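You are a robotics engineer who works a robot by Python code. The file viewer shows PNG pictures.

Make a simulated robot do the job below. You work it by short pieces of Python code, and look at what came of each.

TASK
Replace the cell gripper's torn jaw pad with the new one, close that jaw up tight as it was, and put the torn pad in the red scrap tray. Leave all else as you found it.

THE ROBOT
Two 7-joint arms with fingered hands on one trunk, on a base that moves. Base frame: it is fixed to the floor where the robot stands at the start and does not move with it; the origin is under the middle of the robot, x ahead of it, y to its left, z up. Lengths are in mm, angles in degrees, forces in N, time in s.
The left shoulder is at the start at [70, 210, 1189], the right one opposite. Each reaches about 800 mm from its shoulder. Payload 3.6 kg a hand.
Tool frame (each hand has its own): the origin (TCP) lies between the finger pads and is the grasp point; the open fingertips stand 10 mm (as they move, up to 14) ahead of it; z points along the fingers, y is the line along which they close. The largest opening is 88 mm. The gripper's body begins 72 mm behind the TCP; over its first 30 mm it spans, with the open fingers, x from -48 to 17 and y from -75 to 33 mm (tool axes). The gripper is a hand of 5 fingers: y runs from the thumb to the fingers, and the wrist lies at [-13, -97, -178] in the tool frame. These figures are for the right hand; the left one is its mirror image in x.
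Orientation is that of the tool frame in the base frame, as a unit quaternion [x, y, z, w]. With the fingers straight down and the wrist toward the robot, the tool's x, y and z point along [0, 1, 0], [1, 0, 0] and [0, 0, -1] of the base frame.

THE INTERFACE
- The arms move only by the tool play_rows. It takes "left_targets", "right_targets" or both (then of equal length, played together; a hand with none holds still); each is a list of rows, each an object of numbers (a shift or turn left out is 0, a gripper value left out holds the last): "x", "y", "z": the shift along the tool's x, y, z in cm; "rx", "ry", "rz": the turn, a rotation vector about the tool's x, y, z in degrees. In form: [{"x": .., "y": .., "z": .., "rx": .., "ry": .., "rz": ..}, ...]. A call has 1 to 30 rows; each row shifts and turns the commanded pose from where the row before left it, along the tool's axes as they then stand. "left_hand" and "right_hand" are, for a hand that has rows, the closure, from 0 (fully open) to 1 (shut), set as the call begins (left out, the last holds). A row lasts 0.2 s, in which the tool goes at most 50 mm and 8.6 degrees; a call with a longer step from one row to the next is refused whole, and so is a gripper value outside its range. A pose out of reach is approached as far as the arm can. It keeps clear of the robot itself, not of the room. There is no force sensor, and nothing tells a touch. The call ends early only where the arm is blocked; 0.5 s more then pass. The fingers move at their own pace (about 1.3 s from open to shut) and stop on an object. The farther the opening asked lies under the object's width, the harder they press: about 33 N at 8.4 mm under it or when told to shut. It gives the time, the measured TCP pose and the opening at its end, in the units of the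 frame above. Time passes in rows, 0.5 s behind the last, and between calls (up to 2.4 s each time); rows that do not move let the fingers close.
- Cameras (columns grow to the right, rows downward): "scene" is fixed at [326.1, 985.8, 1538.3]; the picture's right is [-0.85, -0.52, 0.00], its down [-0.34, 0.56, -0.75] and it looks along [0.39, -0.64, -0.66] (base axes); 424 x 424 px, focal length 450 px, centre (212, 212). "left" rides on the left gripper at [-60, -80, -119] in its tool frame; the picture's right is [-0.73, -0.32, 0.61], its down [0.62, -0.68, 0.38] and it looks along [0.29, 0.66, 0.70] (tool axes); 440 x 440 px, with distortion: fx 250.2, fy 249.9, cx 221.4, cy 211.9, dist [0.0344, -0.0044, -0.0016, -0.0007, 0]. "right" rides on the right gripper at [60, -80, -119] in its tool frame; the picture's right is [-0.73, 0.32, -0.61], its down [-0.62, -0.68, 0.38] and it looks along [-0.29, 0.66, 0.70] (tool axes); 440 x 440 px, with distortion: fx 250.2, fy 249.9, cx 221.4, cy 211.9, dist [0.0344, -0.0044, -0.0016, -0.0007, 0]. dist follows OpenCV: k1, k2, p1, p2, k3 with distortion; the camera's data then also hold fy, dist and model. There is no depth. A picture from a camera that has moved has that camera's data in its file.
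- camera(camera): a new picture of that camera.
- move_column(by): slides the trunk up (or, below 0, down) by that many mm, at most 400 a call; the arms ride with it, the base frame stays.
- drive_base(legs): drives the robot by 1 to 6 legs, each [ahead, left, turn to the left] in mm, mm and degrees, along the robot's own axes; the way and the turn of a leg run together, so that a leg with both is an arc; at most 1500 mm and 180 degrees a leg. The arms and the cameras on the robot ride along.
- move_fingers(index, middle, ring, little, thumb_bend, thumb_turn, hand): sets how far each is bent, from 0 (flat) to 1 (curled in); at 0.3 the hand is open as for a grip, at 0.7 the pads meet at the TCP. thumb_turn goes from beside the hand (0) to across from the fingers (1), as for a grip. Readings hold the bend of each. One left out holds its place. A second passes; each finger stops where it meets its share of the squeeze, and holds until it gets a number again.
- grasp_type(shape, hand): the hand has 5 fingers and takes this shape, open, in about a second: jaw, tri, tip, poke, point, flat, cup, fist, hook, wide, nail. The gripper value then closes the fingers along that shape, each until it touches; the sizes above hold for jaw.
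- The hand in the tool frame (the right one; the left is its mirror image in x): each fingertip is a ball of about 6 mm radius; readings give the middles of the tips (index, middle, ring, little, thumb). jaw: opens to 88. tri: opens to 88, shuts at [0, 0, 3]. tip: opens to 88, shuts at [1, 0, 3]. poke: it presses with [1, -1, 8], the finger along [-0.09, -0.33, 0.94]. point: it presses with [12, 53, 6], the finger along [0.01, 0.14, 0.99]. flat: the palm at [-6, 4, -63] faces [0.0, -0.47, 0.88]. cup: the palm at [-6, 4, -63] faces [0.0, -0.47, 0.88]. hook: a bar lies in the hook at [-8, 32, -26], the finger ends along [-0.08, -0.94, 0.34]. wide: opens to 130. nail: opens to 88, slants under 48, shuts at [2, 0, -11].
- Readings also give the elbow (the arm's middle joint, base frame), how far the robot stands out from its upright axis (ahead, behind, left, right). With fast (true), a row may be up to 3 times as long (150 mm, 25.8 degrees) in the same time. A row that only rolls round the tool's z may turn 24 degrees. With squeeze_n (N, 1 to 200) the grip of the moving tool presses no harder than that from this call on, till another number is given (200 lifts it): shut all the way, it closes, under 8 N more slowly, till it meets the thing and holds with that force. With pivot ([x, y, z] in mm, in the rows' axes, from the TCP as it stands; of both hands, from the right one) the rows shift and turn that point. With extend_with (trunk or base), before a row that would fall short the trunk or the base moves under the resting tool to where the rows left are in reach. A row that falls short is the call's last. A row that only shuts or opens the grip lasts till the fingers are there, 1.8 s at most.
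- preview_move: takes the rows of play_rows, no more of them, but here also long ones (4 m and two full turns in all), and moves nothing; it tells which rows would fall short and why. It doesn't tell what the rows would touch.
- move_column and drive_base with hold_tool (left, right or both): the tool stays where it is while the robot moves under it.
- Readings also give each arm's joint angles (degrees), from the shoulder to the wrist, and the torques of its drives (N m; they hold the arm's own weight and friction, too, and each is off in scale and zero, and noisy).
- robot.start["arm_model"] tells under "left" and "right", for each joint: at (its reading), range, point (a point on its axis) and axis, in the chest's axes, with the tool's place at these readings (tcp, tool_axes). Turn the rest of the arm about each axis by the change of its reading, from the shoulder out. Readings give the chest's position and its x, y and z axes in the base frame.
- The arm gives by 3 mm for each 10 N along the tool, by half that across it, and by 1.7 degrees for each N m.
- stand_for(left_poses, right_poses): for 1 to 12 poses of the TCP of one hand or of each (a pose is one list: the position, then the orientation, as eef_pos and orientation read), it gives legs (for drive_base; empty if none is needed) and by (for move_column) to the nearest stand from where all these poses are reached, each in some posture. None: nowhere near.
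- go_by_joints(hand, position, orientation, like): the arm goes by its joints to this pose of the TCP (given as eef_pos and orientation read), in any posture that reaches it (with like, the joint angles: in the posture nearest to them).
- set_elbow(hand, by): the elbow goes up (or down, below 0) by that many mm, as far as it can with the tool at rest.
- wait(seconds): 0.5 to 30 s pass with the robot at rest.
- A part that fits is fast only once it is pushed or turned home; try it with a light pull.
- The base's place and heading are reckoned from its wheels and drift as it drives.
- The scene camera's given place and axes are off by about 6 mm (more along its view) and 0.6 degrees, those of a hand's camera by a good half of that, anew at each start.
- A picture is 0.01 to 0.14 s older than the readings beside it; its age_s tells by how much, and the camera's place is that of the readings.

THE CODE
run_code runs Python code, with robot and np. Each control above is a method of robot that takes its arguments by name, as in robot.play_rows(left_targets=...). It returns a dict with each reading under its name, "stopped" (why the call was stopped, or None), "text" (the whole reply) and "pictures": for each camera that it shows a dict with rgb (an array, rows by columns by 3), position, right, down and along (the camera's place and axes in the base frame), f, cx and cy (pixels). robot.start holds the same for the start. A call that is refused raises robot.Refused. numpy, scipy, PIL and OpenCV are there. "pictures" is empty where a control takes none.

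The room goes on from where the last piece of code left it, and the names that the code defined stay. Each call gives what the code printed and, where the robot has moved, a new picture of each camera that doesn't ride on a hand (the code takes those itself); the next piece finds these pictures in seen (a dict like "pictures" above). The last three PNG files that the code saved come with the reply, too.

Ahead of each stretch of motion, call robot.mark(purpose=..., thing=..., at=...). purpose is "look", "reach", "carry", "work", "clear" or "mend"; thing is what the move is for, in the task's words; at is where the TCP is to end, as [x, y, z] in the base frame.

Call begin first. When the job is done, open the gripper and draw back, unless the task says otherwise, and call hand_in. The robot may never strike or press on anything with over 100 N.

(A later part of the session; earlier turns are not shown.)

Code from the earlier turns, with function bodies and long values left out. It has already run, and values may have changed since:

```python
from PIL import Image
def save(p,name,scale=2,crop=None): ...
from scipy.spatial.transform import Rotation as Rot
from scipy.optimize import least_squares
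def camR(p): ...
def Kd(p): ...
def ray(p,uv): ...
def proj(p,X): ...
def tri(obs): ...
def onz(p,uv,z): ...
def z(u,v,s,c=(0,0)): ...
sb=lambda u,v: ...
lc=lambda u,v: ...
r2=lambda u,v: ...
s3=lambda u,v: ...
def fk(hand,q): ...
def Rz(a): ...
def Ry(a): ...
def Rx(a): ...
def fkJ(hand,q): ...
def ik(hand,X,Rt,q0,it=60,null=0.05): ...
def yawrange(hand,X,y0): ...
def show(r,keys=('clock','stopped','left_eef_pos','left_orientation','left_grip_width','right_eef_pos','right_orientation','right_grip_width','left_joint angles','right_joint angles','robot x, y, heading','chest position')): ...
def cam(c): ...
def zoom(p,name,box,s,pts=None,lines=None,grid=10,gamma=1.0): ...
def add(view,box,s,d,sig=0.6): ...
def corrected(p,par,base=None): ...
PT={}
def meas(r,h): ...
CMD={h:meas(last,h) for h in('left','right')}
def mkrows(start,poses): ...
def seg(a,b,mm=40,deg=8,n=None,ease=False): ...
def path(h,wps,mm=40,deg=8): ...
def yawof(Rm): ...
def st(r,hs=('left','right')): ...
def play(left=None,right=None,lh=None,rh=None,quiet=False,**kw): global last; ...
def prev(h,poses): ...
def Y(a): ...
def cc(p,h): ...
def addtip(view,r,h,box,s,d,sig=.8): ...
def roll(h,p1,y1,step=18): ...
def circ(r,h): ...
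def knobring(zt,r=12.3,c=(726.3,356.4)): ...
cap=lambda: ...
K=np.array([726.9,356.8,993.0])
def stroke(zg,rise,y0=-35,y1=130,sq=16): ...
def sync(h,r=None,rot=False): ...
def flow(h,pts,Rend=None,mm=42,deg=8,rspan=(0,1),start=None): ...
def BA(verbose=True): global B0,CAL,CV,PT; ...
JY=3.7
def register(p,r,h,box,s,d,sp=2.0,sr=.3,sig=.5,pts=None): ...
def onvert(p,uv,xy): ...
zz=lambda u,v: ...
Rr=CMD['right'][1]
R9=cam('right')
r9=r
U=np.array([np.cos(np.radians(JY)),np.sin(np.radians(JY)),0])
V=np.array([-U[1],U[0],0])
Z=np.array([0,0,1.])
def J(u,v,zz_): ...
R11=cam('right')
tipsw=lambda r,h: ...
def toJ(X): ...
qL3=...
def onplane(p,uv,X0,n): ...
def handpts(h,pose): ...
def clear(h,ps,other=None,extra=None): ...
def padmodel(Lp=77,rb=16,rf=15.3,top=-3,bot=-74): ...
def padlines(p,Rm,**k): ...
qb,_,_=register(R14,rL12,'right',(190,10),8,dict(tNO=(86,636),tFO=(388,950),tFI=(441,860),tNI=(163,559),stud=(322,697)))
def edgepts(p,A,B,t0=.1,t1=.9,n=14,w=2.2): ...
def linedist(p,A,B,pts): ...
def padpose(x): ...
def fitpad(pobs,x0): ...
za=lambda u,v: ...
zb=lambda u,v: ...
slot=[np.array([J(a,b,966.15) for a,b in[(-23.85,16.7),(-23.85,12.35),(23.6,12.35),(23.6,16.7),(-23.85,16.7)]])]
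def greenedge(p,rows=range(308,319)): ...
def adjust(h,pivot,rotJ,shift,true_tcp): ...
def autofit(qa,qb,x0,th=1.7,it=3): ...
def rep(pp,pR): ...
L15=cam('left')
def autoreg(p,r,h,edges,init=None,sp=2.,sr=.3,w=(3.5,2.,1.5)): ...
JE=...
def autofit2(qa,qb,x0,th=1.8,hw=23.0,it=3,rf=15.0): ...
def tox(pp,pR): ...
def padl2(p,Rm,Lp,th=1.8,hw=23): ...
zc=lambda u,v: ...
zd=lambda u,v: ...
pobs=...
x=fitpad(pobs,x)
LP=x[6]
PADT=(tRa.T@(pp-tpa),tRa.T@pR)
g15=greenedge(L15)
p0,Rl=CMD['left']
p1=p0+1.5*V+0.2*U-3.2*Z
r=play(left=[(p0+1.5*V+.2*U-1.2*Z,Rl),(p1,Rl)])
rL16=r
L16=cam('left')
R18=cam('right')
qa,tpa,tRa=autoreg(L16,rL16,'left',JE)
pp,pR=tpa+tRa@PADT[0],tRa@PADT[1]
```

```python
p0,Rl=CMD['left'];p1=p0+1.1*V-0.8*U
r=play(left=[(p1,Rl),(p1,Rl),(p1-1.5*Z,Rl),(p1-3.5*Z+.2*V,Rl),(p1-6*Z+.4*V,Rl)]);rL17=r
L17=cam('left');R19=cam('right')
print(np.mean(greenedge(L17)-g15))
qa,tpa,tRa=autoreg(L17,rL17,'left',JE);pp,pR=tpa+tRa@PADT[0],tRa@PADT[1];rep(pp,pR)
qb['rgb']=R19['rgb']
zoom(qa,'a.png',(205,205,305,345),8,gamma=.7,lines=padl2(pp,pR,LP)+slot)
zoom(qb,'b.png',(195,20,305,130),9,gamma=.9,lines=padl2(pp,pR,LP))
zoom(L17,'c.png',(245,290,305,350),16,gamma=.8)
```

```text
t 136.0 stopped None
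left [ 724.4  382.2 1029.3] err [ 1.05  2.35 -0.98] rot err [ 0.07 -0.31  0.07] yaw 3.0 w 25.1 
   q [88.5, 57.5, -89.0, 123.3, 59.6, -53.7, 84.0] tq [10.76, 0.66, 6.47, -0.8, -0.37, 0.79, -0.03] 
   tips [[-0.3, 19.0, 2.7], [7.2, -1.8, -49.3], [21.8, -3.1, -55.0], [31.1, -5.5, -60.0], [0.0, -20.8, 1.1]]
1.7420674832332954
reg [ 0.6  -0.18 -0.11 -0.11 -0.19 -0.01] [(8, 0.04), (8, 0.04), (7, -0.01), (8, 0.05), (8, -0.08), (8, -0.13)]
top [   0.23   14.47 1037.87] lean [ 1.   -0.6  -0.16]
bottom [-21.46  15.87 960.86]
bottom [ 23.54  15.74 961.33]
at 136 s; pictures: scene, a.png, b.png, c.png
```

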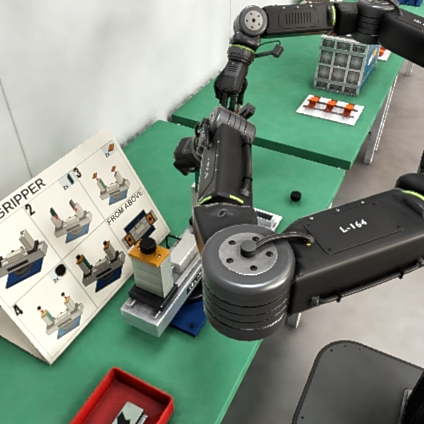

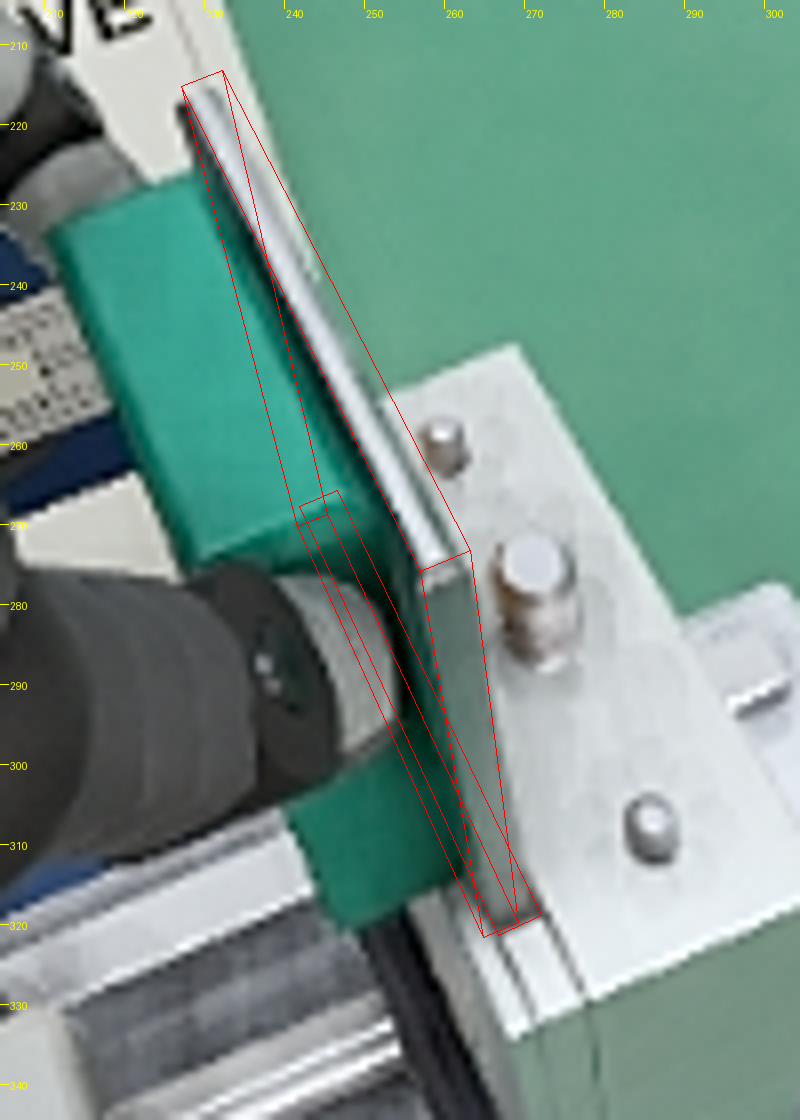

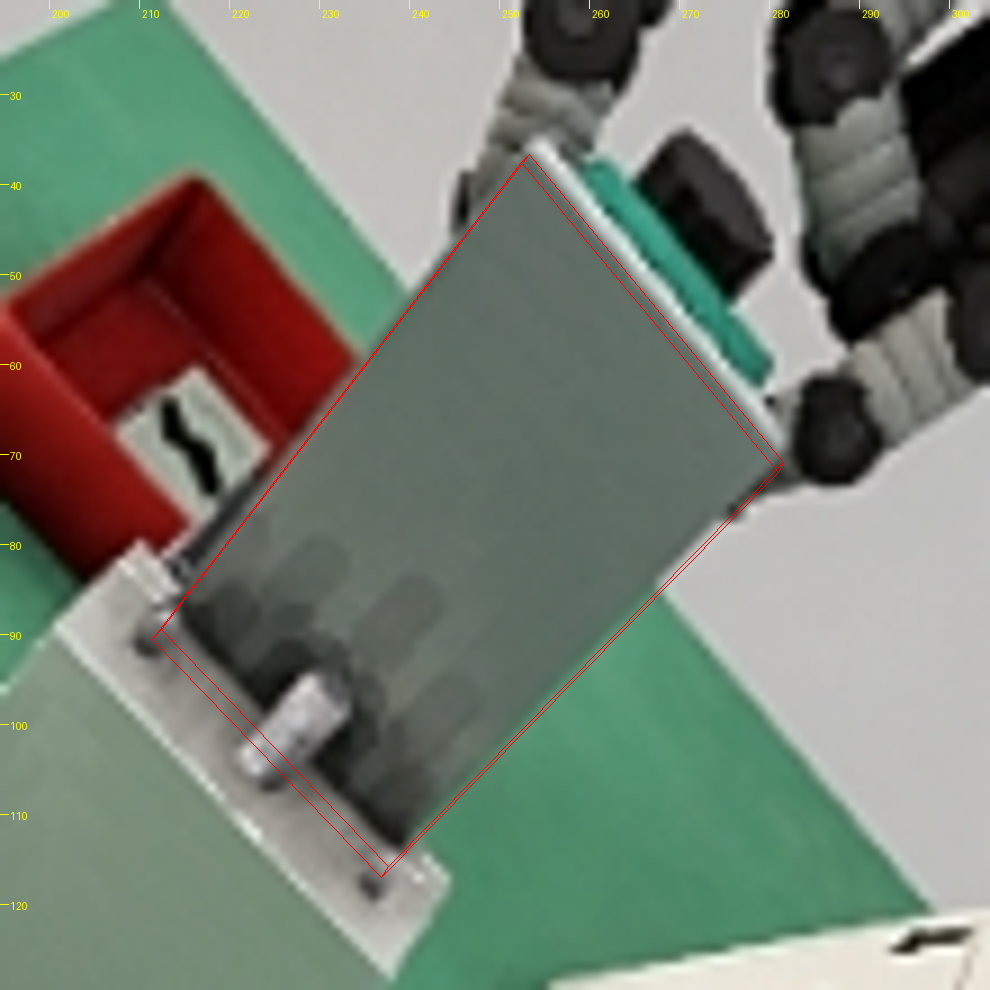

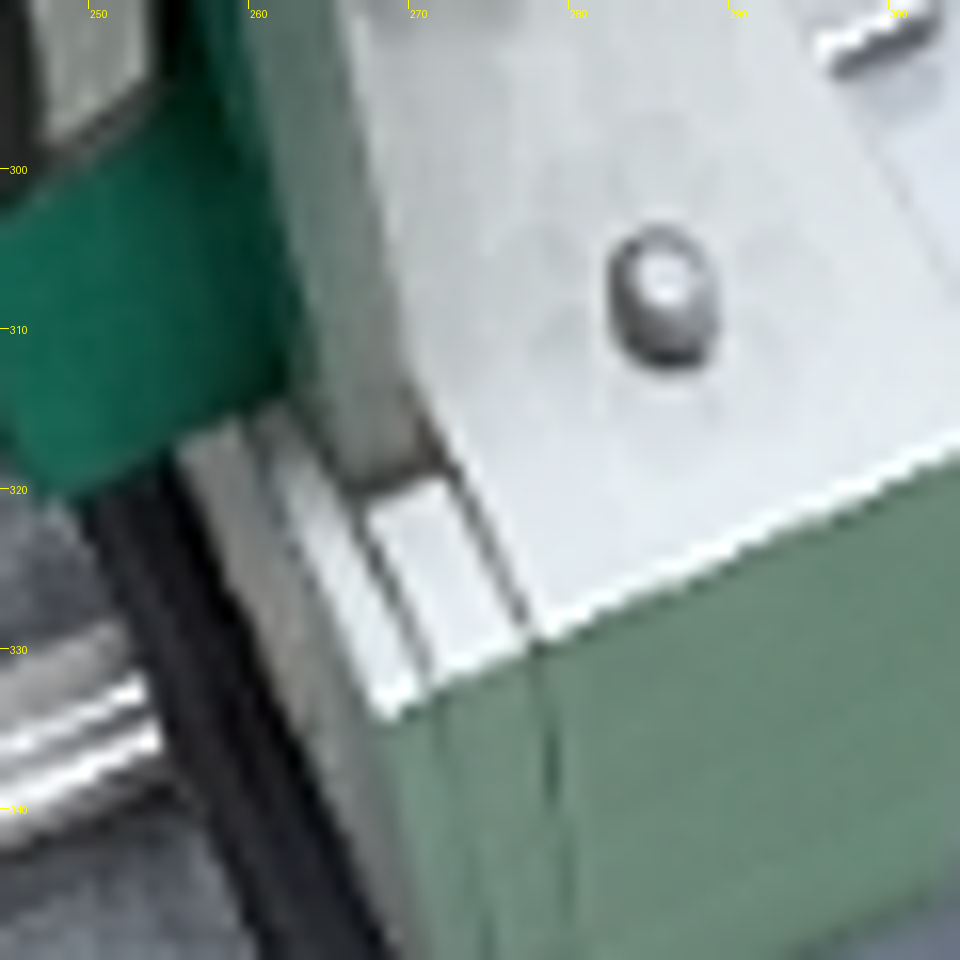

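```python
p0,Rl=CMD['left'];p1=p0-0.2*U
r=play(left=[(p1-d*Z,Rl) for d in(5,13,23,33,43,51)]);rL18=r
L18=cam('left');R20=cam('right')
qa,tpa,tRa=autoreg(L18,rL18,'left',JE);pp,pR=tpa+tRa@PADT[0],tRa@PADT[1];rep(pp,pR)
print([toJ(tpa+tRa@np.array(t)) for t in np.array(r['left_fingertips'])[[0,4]]])
qb['rgb']=R20['rgb']
zoom(qa,'a.png',(190,190,330,350),6,gamma=.7,lines=slot)
zoom(qb,'b.png',(195,40,285,130),10,gamma=.9)
```

```text
t 137.8 stopped None
left [722.5 381.7 977.7] err [-0.65  1.86 -1.58] rot err [-0.14 -0.33  0.33] yaw 3.3 w 25.8 
   q [82.6, 57.0, -92.5, 122.6, 49.7, -49.3, 88.1] tq [8.03, -0.71, 4.68, 1.6, 0.32, 0.62, -0.16] 
   tips [[-2.1, 20.5, 3.4], [7.2, -1.8, -49.3], [21.8, -3.1, -55.0], [31.1, -5.5, -60.0], [-0.7, -18.5, 1.8]]
reg [ 0.38  1.88  0.37  0.27  0.58 -0.28] [(8, 0.17), (8, -0.07), (8, 0.05), (8, -0.19), (8, 0.18), (8, -0.07)]
top [ -1.67  16.13 986.71] lean [ 1.2   0.14 -0.19]
bottom [-24.35  17.81 909.99]
bottom [ 20.65  17.67 909.88]
[array([ 18.87,  23.77, 976.08]), array([-20.11,  26.12, 976.74])]
at 138 s; pictures: scene, a.png, b.png
```

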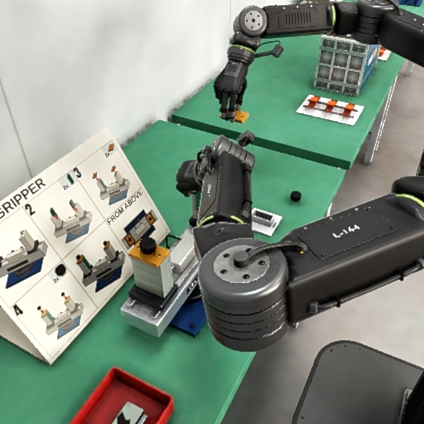

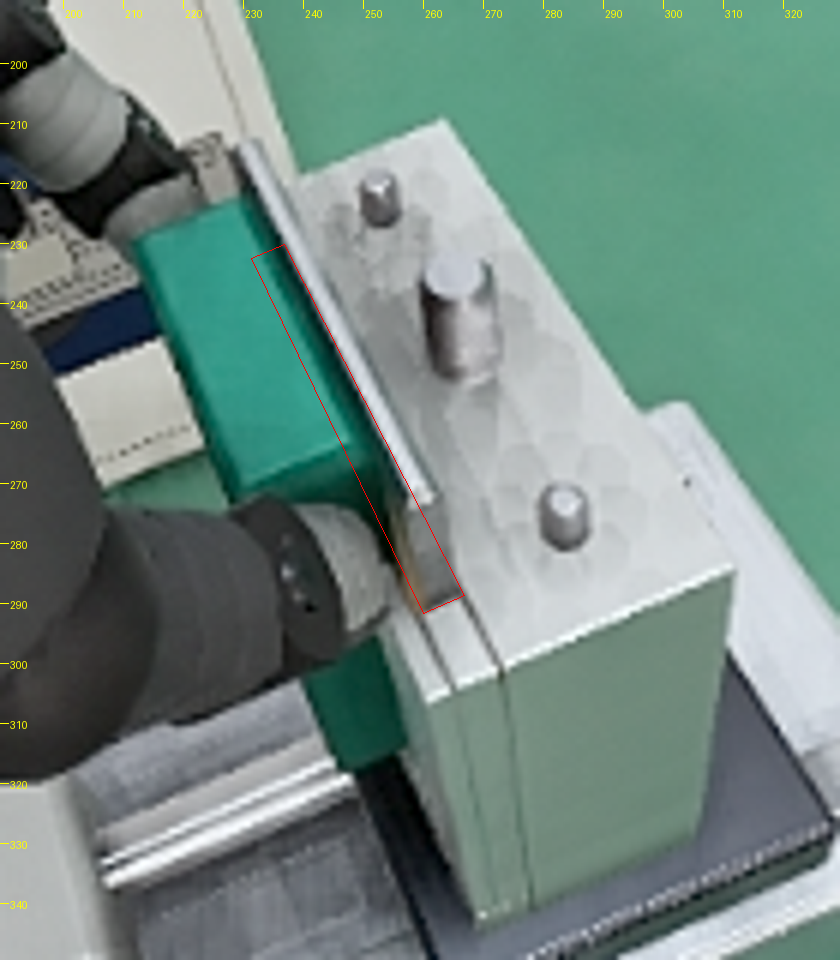

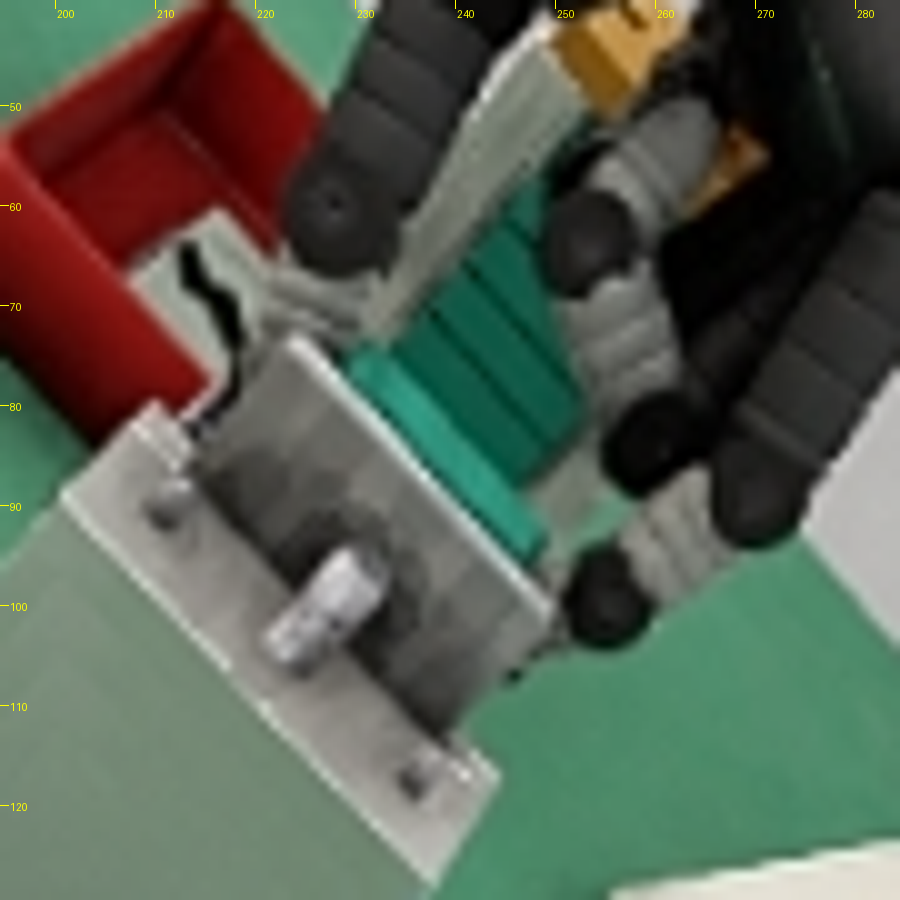

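```python
p0,Rl=CMD['left'];p1=p0-0.6*V+0.8*U
r=play(left=[(p1-d*Z,Rl) for d in(3,6)])
r=play(left=[CMD['left']],lh=0.53);rL19=r
L19=cam('left');R21=cam('right')
qa,tpa,tRa=autoreg(L19,rL19,'left',JE)
print([toJ(tpa+tRa@np.array(t)) for t in np.array(r['left_fingertips'])[[0,4]]])
qb['rgb']=R21['rgb']
zoom(qa,'a.png',(190,190,330,350),6,gamma=.7,lines=slot)
zoom(qb,'b.png',(195,40,285,130),10,gamma=.9)
```

```text
t 138.8 stopped None
left [722.4 382.4 974.8] err [-1.59  3.11  1.52] rot err [-0.07 -0.25  0.31] yaw 3.3 w 25.9 
   q [82.1, 56.9, -92.7, 122.2, 49.4, -48.9, 88.0] tq [8.8, -0.42, 4.92, 0.41, -0.02, 0.67, -0.12] 
   tips [[-2.1, 20.5, 3.4], [7.2, -1.8, -49.3], [21.8, -3.1, -55.0], [31.1, -5.5, -60.0], [0.7, -20.5, 2.5]]
t 140.5 stopped None
left [723.1 381.1 973.5] err [-0.89  1.81  0.22] rot err [-0.07 -0.13  0.11] yaw 3.1 w 41.4 
   q [82.0, 56.8, -92.7, 122.0, 49.2, -48.7, 87.9] tq [10.24, 0.89, 5.69, -0.25, -0.21, 0.58, -0.12] 
   tips [[-1.7, 26.4, 3.5], [7.1, -3.2, -39.6], [21.0, -6.4, -46.5], [30.7, -7.0, -51.7], [0.1, -27.6, 1.8]]
reg [-0.26  0.75  0.27  0.08  0.53 -0.26] [(8, 0.22), (8, -0.11), (8, 0.03), (8, -0.06), (8, 0.15), (7, -0.27)]
[array([ 24.61,  22.21, 971.46]), array([-29.36,  25.29, 972.12])]
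at 140 s; pictures: scene, a.png, b.png
```

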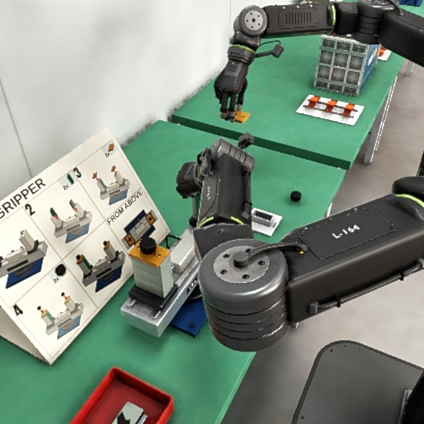

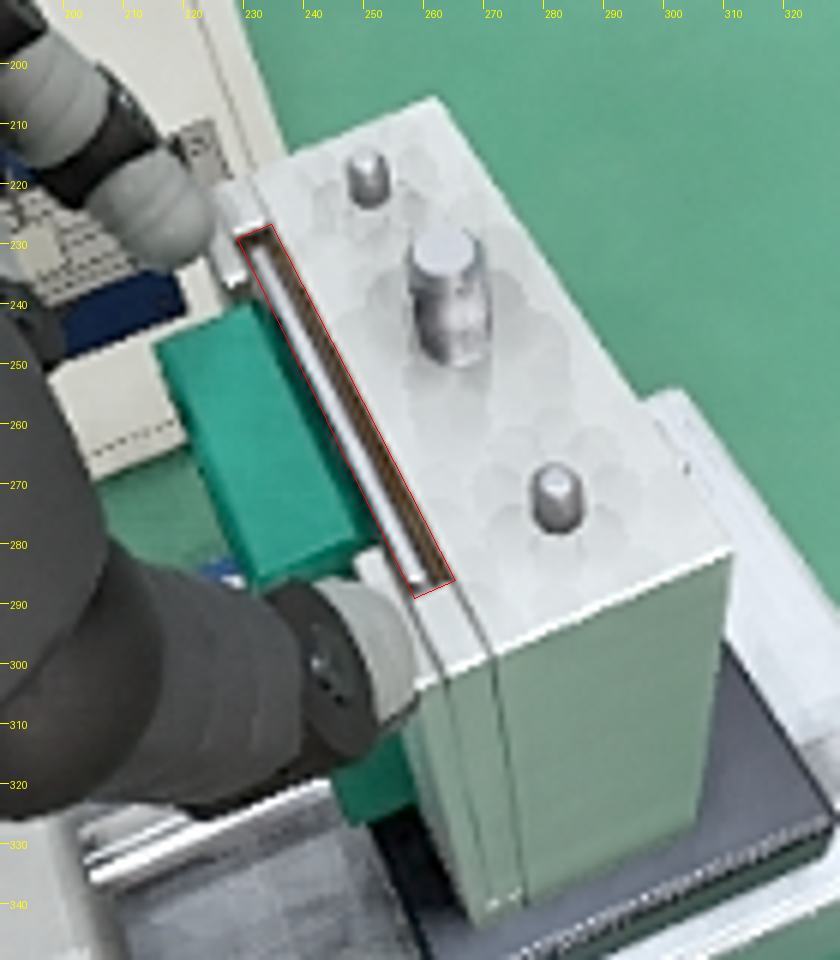

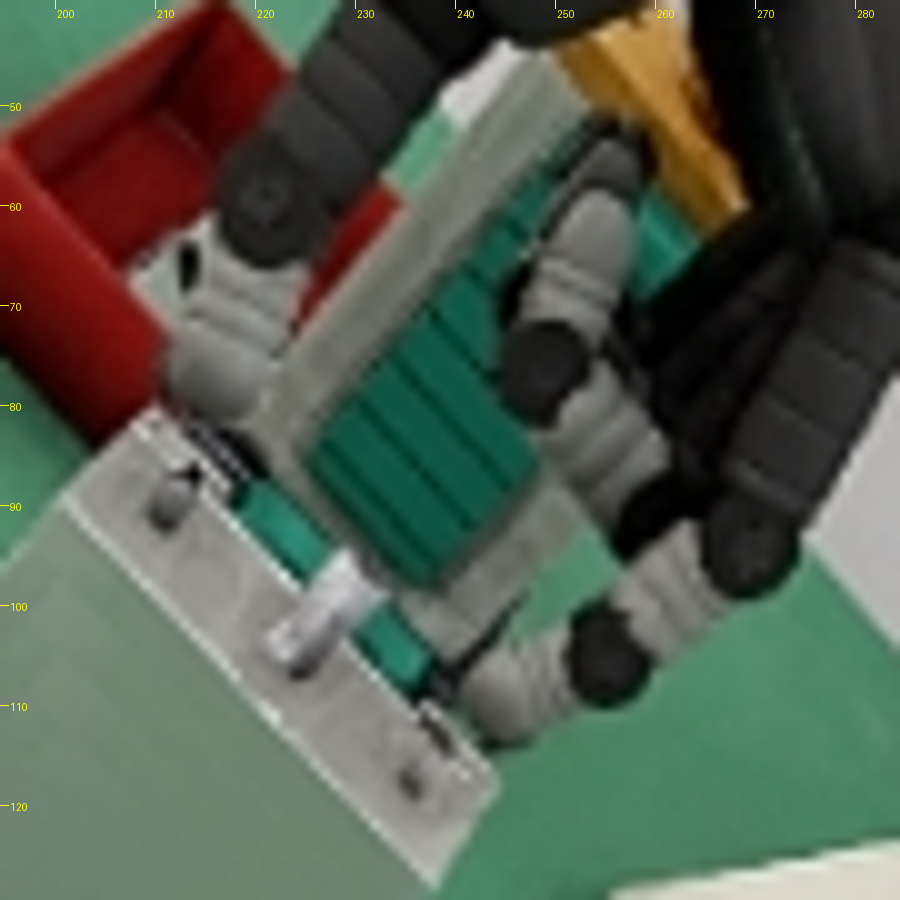

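```python
zz=lambda u,v:z(u,v,6,(190,190))
print('new plate ends',toJ(onz(qa,zz(256,248),966.15)),toJ(onz(qa,zz(420,584),966.15)),'rubber far front',toJ(onz(qa,zz(155,345),964)),'bottom',toJ(onplane(qa,zz(350,826),J(-16,0,0),U)))
zz=lambda u,v:z(u,v,6,(180,180))
print('old plate ends',toJ(onz(qL3,zz(322,199),966.15)),toJ(onz(qL3,zz(497,541),966.15)),'rubber far front',toJ(onz(qL3,zz(216,296),964)),'bottom',toJ(onplane(CV['L2'],z(370,1075,9,(235,205)),J(-16,0,0),U)))
a=np.hstack([np.asarray(R11['rgb'])[70:135,195:255],np.asarray(R21['rgb'])[70:135,195:255]]);Image.fromarray(a.astype(np.uint8)).resize((1200,650),Image.BICUBIC).save('a.png')
```

```text
new plate ends [ 21.32  15.23 966.15] [-22.76  15.57 966.15] rubber far front [ 15.93  30.22 964.  ] bottom [-16.    30.95 884.13]
old plate ends [ 20.94  14.87 966.15] [-22.17  14.84 966.15] rubber far front [ 16.45  29.18 964.  ] bottom [-16.    28.69 884.37]
at 140 s; pictures: a.png
```

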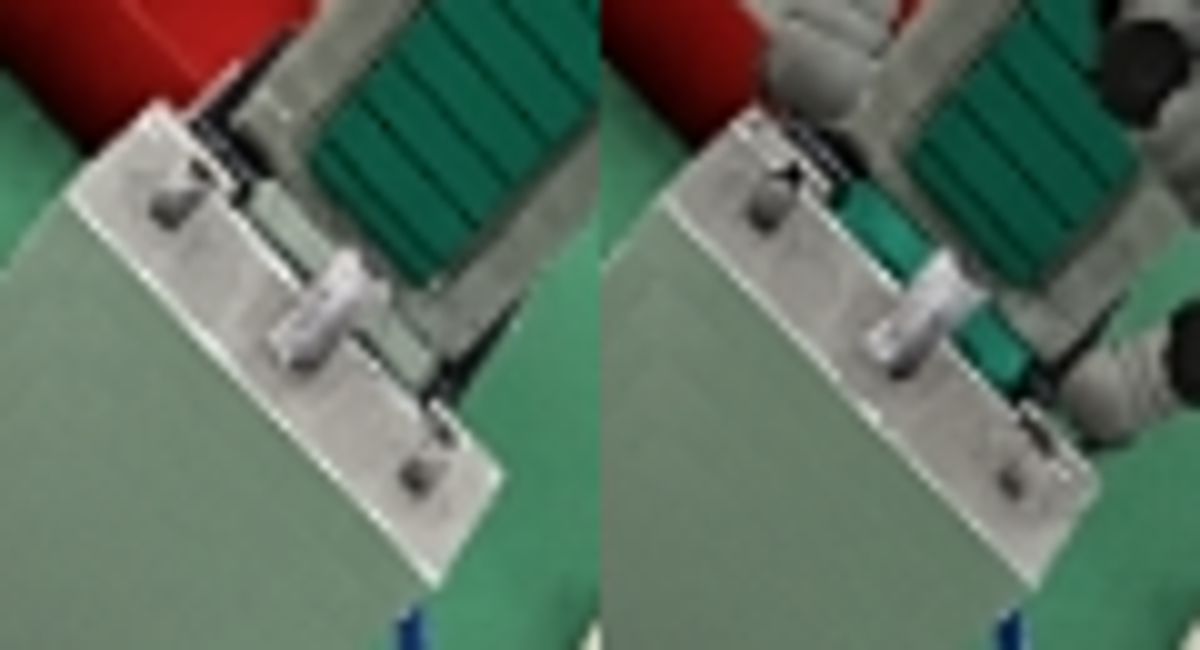

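```python
sync('left');sync('right')
pl=flow('left',[CMD['left'][0]+[-3,14,32],(690,450,1045),(640,540,1035),(595,600,1000)],Y(-40),rspan=(.2,1),mm=36)
pr=flow('right',[(770,215,1018),(738,320,1018),(727.2,356,1000)],Rr,mm=30)
pr=[CMD['right']]*3+pr
print(len(pl),len(pr));n=max(len(pl),len(pr));pl2=pl+[pl[-1]]*(n-len(pl))
print(clear('left',pl2[1:],pr[1:]))
for y_ in(-30,0,40): print(clear('left',[pl[-1]],[(K,Y(y_))])['other'])
prev('left',pl);prev('right',pr)
```

```text
11 13
{'jaw': (28.0, 0, 0), 'jaw2': (35.6, 6, 0), 'rail': (116.8, 0, 1), 'newpad': (241.8, 0, 1), 'other': (154.4, 11, (np.int64(3), np.int64(3)))}
(99.7, 0, (np.int64(3), np.int64(12)))
(118.4, 0, (np.int64(4), np.int64(12)))
(182.0, 0, (np.int64(3), np.int64(12)))
every row is in reach
left fingertips at the last pose, as now bent (base frame): [[615.0, 581.0, 997.0], [597.0, 606.0, 1040.0], [604.0, 619.0, 1047.0], [610.0, 627.0, 1052.0], [574.0, 617.0, 998.0]]
every row is in reach
right fingertips at the last pose, as now bent (base frame): [[716.0, 378.0, 995.0], [731.0, 379.0, 996.0], [747.0, 353.0, 1054.0], [756.0, 352.0, 1058.0], [725.0, 331.0, 997.0]]
at 140 s; pictures: scene
```

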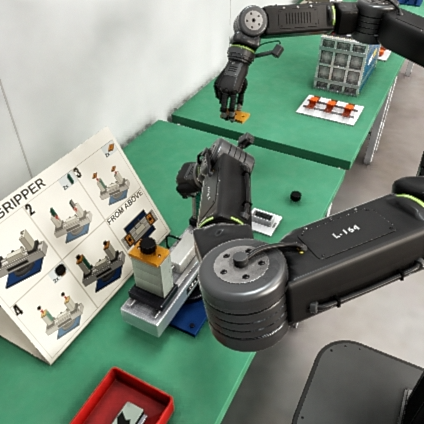

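```python
robot.mark(purpose='carry',thing="orange cap of the jaw",at=[727,356,975])
r=play(left=pl,right=pr);r22=r
R22=cam('right');L20=cam('left')
zoom(cc(R22,'right'),'a.png',(110,170,290,350),6,gamma=.7,pts=[PT[n] for n in['tFO','tNO','tNI','tFI','stud','jbFO']])
save(cc(L20,'left'),'l.png',2.5)
```

```text
t 144.4 stopped None
left [ 595.7  600.1 1000.2] err [0.7 0.1 0.2] rot err [ 0.05 -0.1   0.16] yaw -39.8 w 41.4 
   q [85.0, 97.3, -87.0, 125.6, 100.9, -52.5, -19.7] tq [3.88, 0.54, 5.43, -0.63, 0.17, 0.63, -0.06] 
   tips [[0.5, 25.6, 3.6], [6.9, -2.6, -38.1], [21.0, -6.4, -46.5], [30.7, -7.0, -51.7], [0.6, -27.8, 2.0]]
right [727.6 354.4 999.2] err [ 0.4 -1.6 -0.8] rot err [ 0.01 -0.23  0.08] yaw 93.8 w 31.9 
   q [94.0, 17.3, -97.1, 83.6, 112.3, -51.2, -31.1] tq [13.92, 0.54, 4.98, -0.63, 0.38, 0.32, -0.19] 
   tips [[6.7, 22.8, 3.8], [-6.4, 23.7, 2.9], [-21.6, -4.5, -54.6], [-31.6, -5.5, -59.8], [-0.9, -24.3, 2.0]]
at 144 s; pictures: scene, a.png, l.png
```

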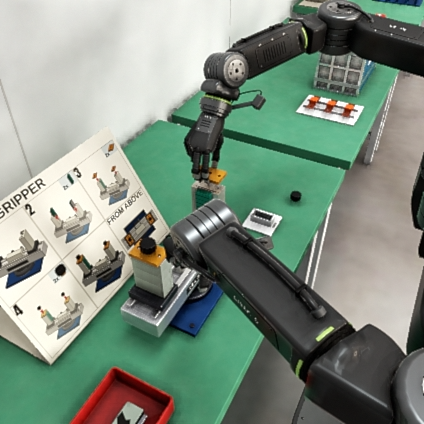

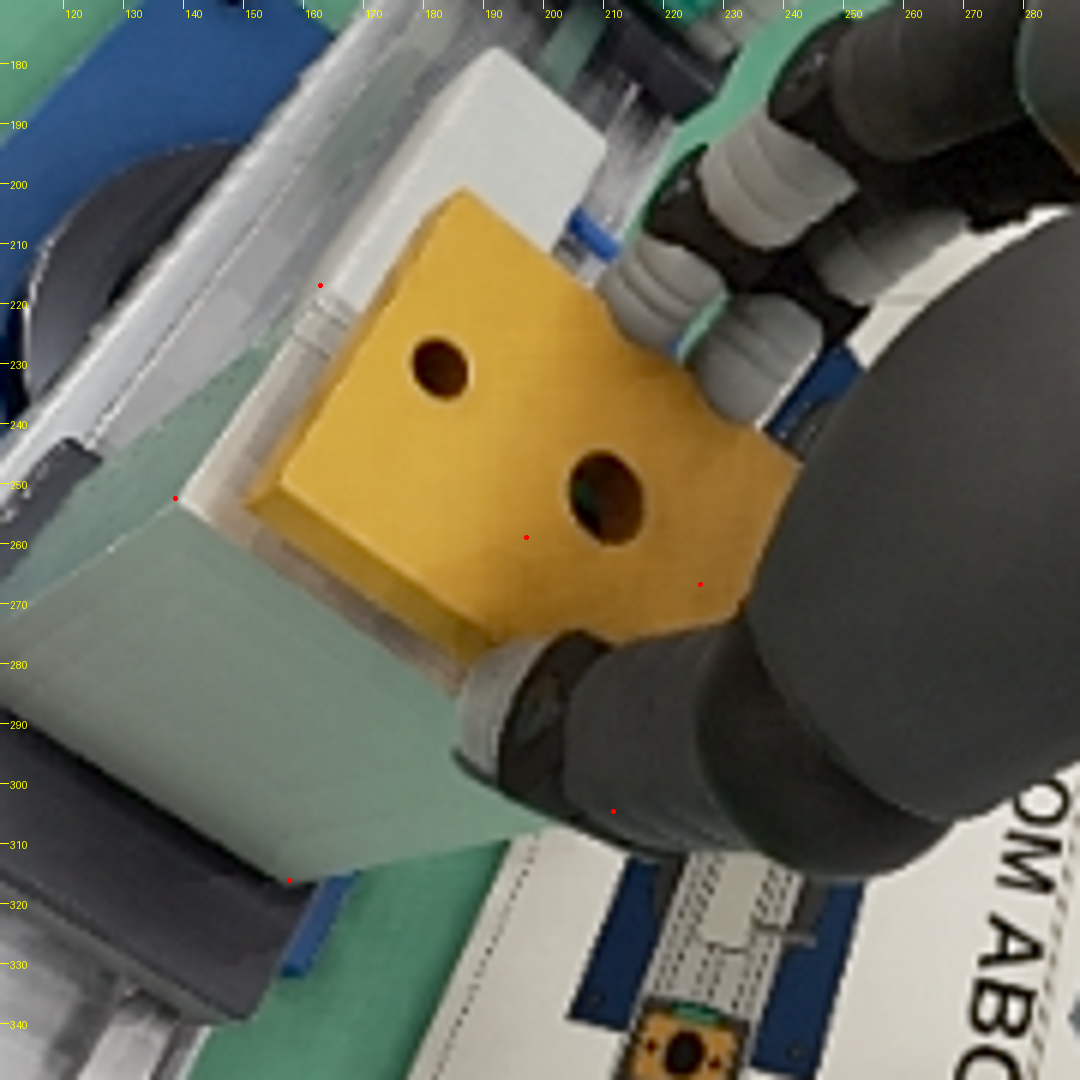

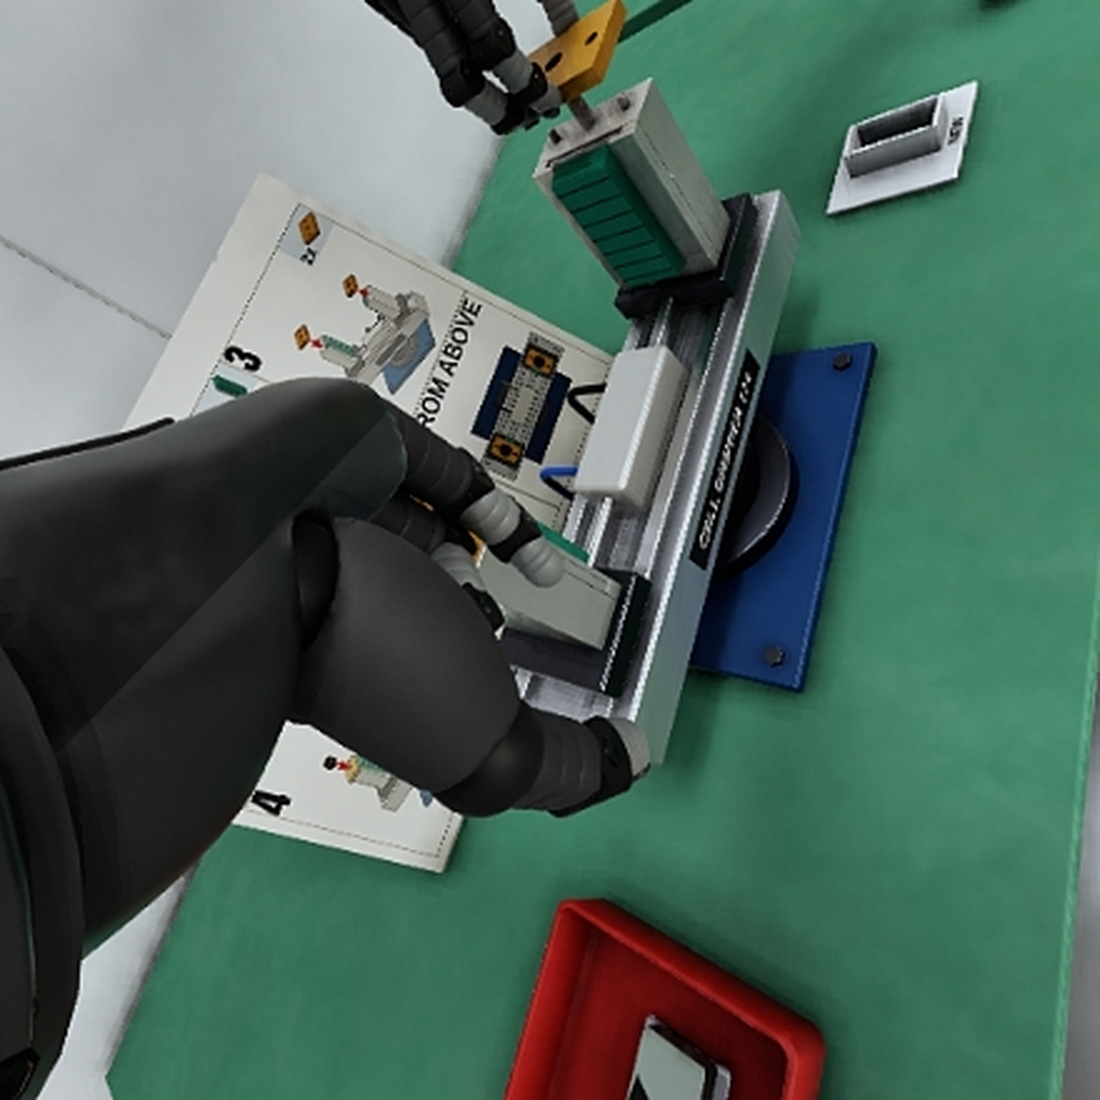

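```python
JR=[(PT['tNO'],PT['tNI'],.1,.6),(PT['jbNO'],PT['jbFO'],.3,.95),(PT['jbFO'],PT['tFO'],.05,.3),(PT['tNI'],PT['jbNI'],.1,.7),(PT['tNO'],PT['jbNO'],.1,.6)]
q9,tp9_,tR9_=autoreg(R9,r9,'right',JR)
q22,tp22,tR22=autoreg(R22,r22,'right',JR+[(PT['tNO'],PT['tFO'],.1,.5)])
def capfit(q,box,s,d,z0):
    X=np.array([toJ(PT[n])-[0,0,974.4] for n in d]);uv=np.array([z(*d[n],s,box) for n in d])
    def f(y):
        p,Rm=padpose(y);return np.r_[((proj(q,p+X@Rm.T)-uv)/.4).ravel(),(y[2]-z0)/.3,y[3:5]/1.]
    so=least_squares(f,[0,0,z0,0,0,0]);print(so.x,so.fun.round(1));return so.x
PT['cC']=(PT['pinN']+PT['pinF'])/2
y9=capfit(q9,(130,170),6,dict(cNI=(348,181),cNO=(160,478),pinN=(323,362),cC=(493,492)),974.4)
y22=capfit(q22,(110,170),6,dict(cNI=(464,186),cNO=(280,481),pinN=(440,369),cC=(606,497)),974.4+tp22[2]-tp9_[2])
print(toJ(tp9_),toJ(tp22),y22-y9)
zoom(cc(L20,'left'),'a.png',(190,0,300,130),8,gamma=.7,pts=[PT[n] for n in['tFO','tNO','tNI','tFI','stud','jbNO','jbNI']])
```

```text
reg [ 0.2  -0.42  0.76  0.05 -0.1   0.03] [(7, 0.06), (8, 0.07), (8, -0.08), (8, -0.01), (8, 0.0)]
reg [-0.2   0.01 -0.1   0.43  0.01  0.04] [(8, 0.02), (8, 0.13), (8, -0.07), (7, -0.09), (8, -0.01), (8, -0.07)]
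[  0.58   1.78 974.58   0.97  -0.83   0.91] [ 0.   0.3  1.  -0.3  0.2  0.6 -1.7 -0.4  0.6  1.  -0.8]
[ -0.89  -0.08 997.72   0.43  -0.1    0.88] [ 0.1  0.6  0.3  0.1  0.1 -0.3 -0.7 -0.3  0.3  0.4 -0.1]
[  1.68  -1.17 975.86] [  1.02  -2.   999.1 ] [-1.47 -1.86 23.14 -0.54  0.73 -0.03]
at 144 s; pictures: a.png
```

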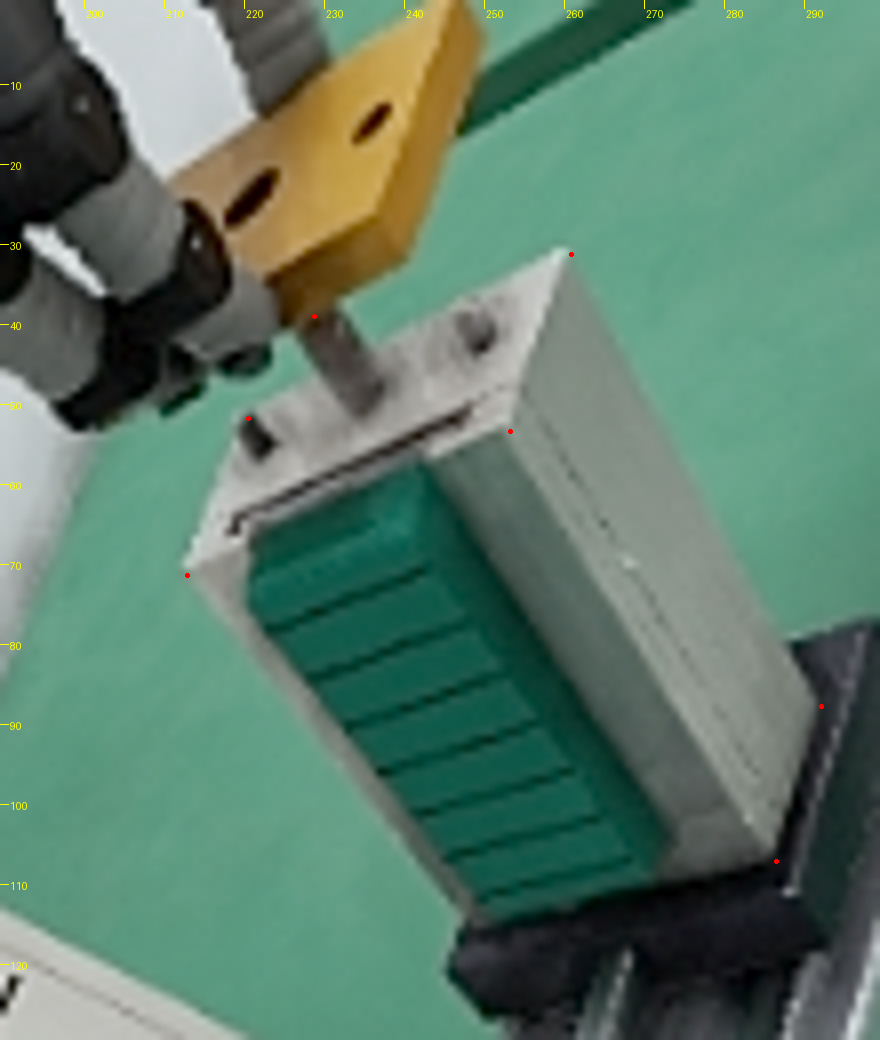

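```python
q20,_,_=register(L20,r22,'left',(190,0),8,dict(tNO=(567,246),tNI=(508,424),tFI=(183,567),jbNO=(817,703),jbNI=(772,855)))
CAPM={n:toJ(PT[n])-[0,0,974.4] for n in['cNI','cNO','cFI','cFO','pinN','pinF','cC']}
for n in CAPM:CAPM[n][2]=0
CAPM['cNIb']=CAPM['cNI']-[0,0,8];CAPM['cNOb']=CAPM['cNO']-[0,0,8]
def capfit2(views,y0):
    def f(y):
        p,Rm=padpose(y);return np.concatenate([((proj(q,p+np.array([CAPM[n] for n in d])@Rm.T)-np.array([z(*d[n],s,box) for n in d]))/.4).ravel() for q,box,s,d in views]+[y[3:5]/2])
    so=least_squares(f,y0);print(so.x,so.fun.round(1));return so.x
y=capfit2([(q22,(110,170),6,dict(cNI=(464,186),cNO=(280,481),pinN=(440,369),cC=(606,497),cNOb=(245,501))),(q20,(190,0),8,dict(cNI=(375,213),cNIb=(408,259),cNOb=(487,32),pinN=(371,123),cC=(252,198)))],y22)
```

```text
shift [-0.25  0.42 -0.78 -0.02  0.14  0.02] res [[0.1, 0.1], [-0.1, -0.0], [-0.0, 0.2], [0.0, -0.3], [0.1, 0.1]]
[ -1.2   -0.68 998.34  -0.83   1.1    0.87] [-0.3  0.1  1.  -0.7  0.4 -0.8 -0.7  0.1 -1.2  1.2 -0.7 -1.1  0.1  1.6  0.1  0.8 -0.2 -1.  -0.5 -0.1 -0.4  0.6]
at 144 s; pictures: none, as the robot has not moved
```

```python
p0,_=CMD['right'];Rr2=Rz(-.4)@Rr;p1=p0+1.3*U+1.2*V
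r=play(right=[(p1-d*Z,Rr2) for d in(2.5,6,9,12)]);r23=r
R23=cam('right');L21=cam('left')
zoom(cc(R23,'right'),'a.png',(110,170,290,350),6,gamma=.7)
zoom(L21,'b.png',(190,0,300,130),8,gamma=.7)
```

```text
t 145.5 stopped None
right [726.2 356.2 986.6] err [-2.22 -1.08 -1.4 ] rot err [ 0.01 -0.23  0.48] yaw 93.8 w 31.9 
   q [92.6, 16.9, -97.5, 83.2, 111.4, -50.3, -31.4] tq [13.57, 0.37, 4.72, -0.23, 0.31, 0.4, -0.07] 
   tips [[6.7, 22.8, 3.8], [-6.4, 23.7, 2.9], [-21.6, -4.5, -54.6], [-31.6, -5.5, -59.8], [-0.9, -24.3, 2.0]]
at 146 s; pictures: scene, a.png, b.png
```

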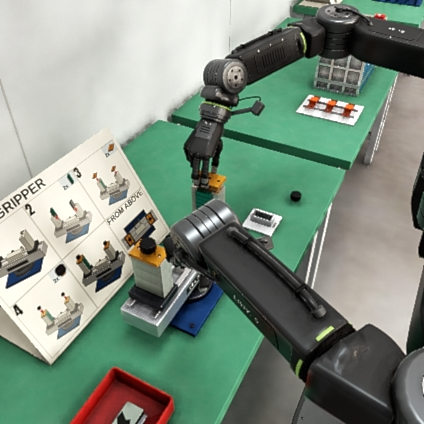

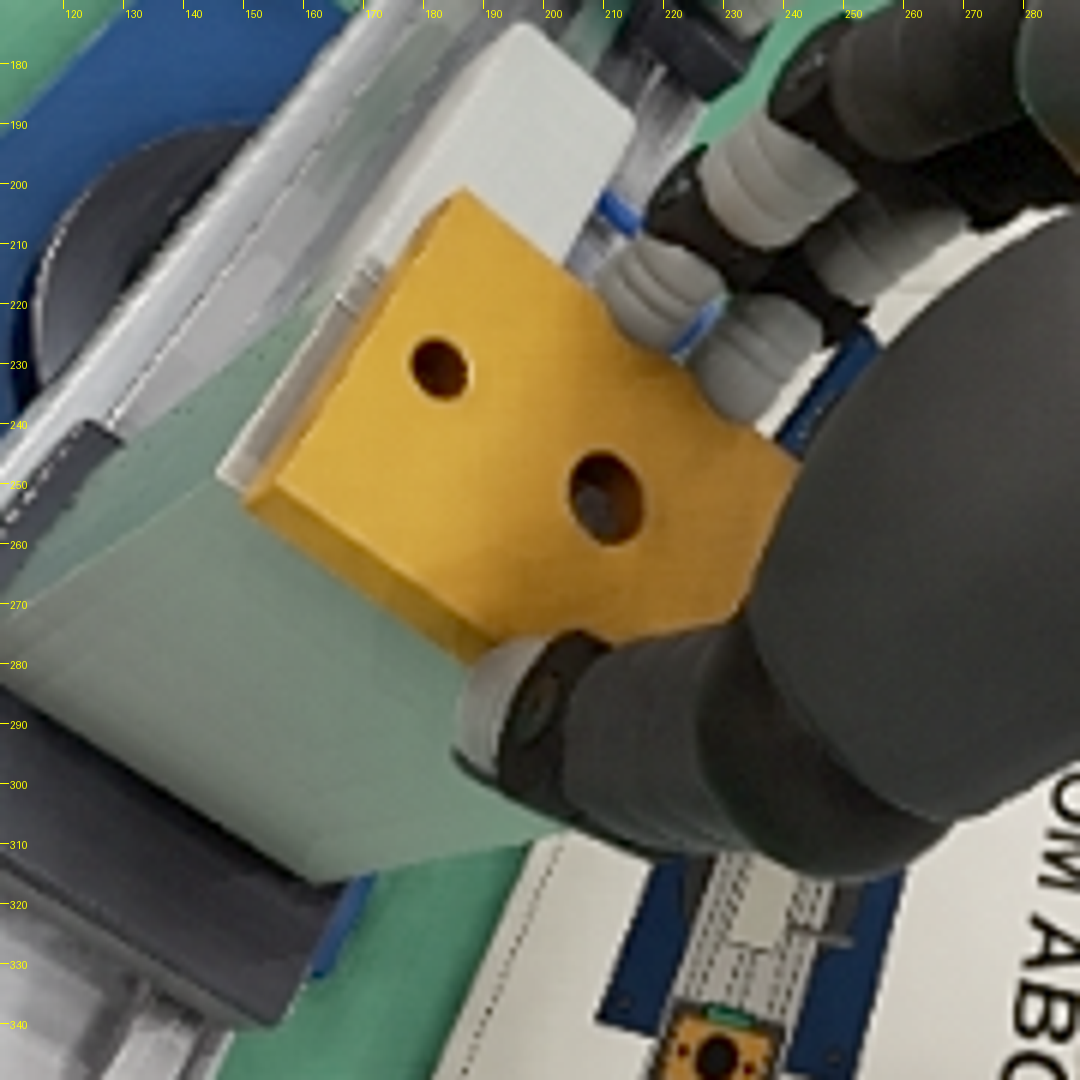

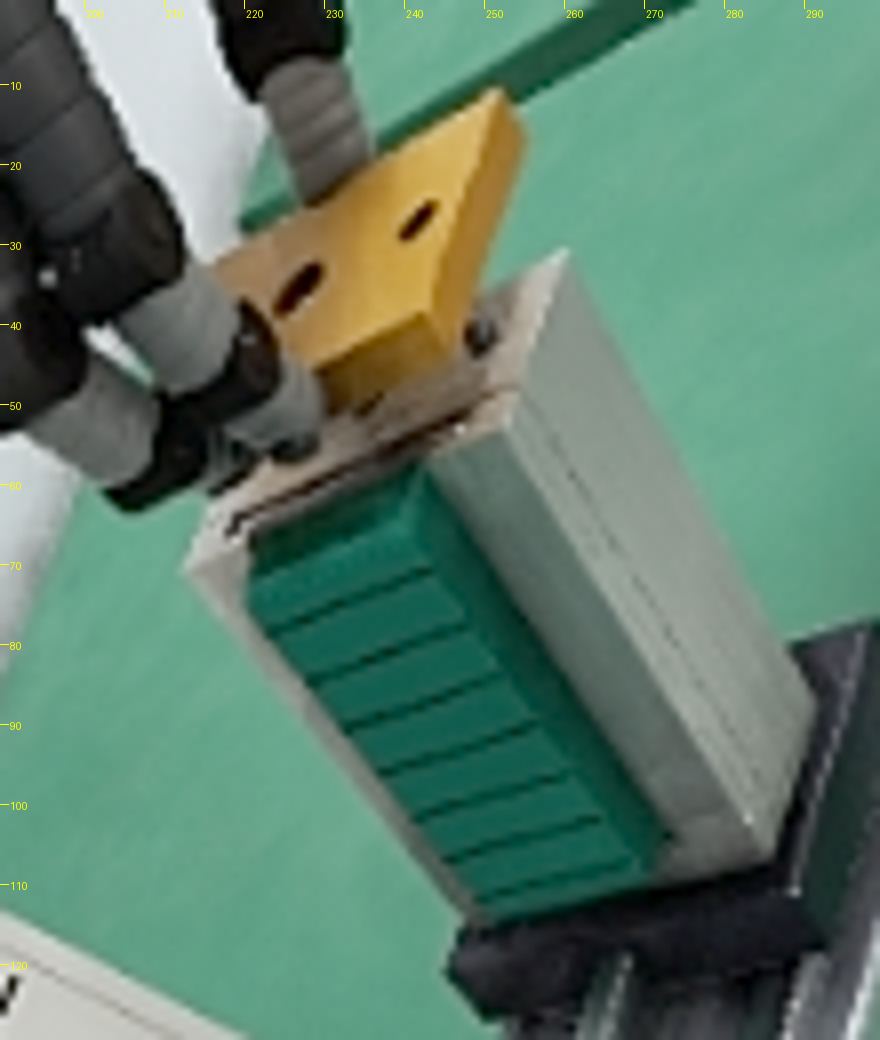

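```python
robot.mark(purpose='work',thing="orange cap of the jaw",at=[727,356,975])
p1=CMD['right'][0].copy()
r=play(right=[(p1-d*Z,Rr2) for d in(3.5,7,10,13)]);r24=r
R24=cam('right');L22=cam('left')
zoom(cc(R24,'right'),'a.png',(130,170,290,330),6,gamma=.7)
zoom(L22,'b.png',(190,0,300,130),8,gamma=.7)
```

```text
t 146.8 stopped None
right [727.2 356.8 974.5] err [-1.22 -0.48 -0.5 ] rot err [ 0.01 -0.23  0.37] yaw 93.7 w 31.9 
   q [91.5, 16.8, -98.2, 83.0, 110.8, -49.2, -31.8] tq [12.8, -0.64, 4.0, 0.6, 0.73, -0.2, -0.08] 
   tips [[6.7, 22.8, 3.8], [-6.4, 23.7, 2.9], [-21.6, -4.5, -54.6], [-31.6, -5.5, -59.8], [-0.9, -24.3, 2.0]]
at 147 s; pictures: scene, a.png, b.png
```

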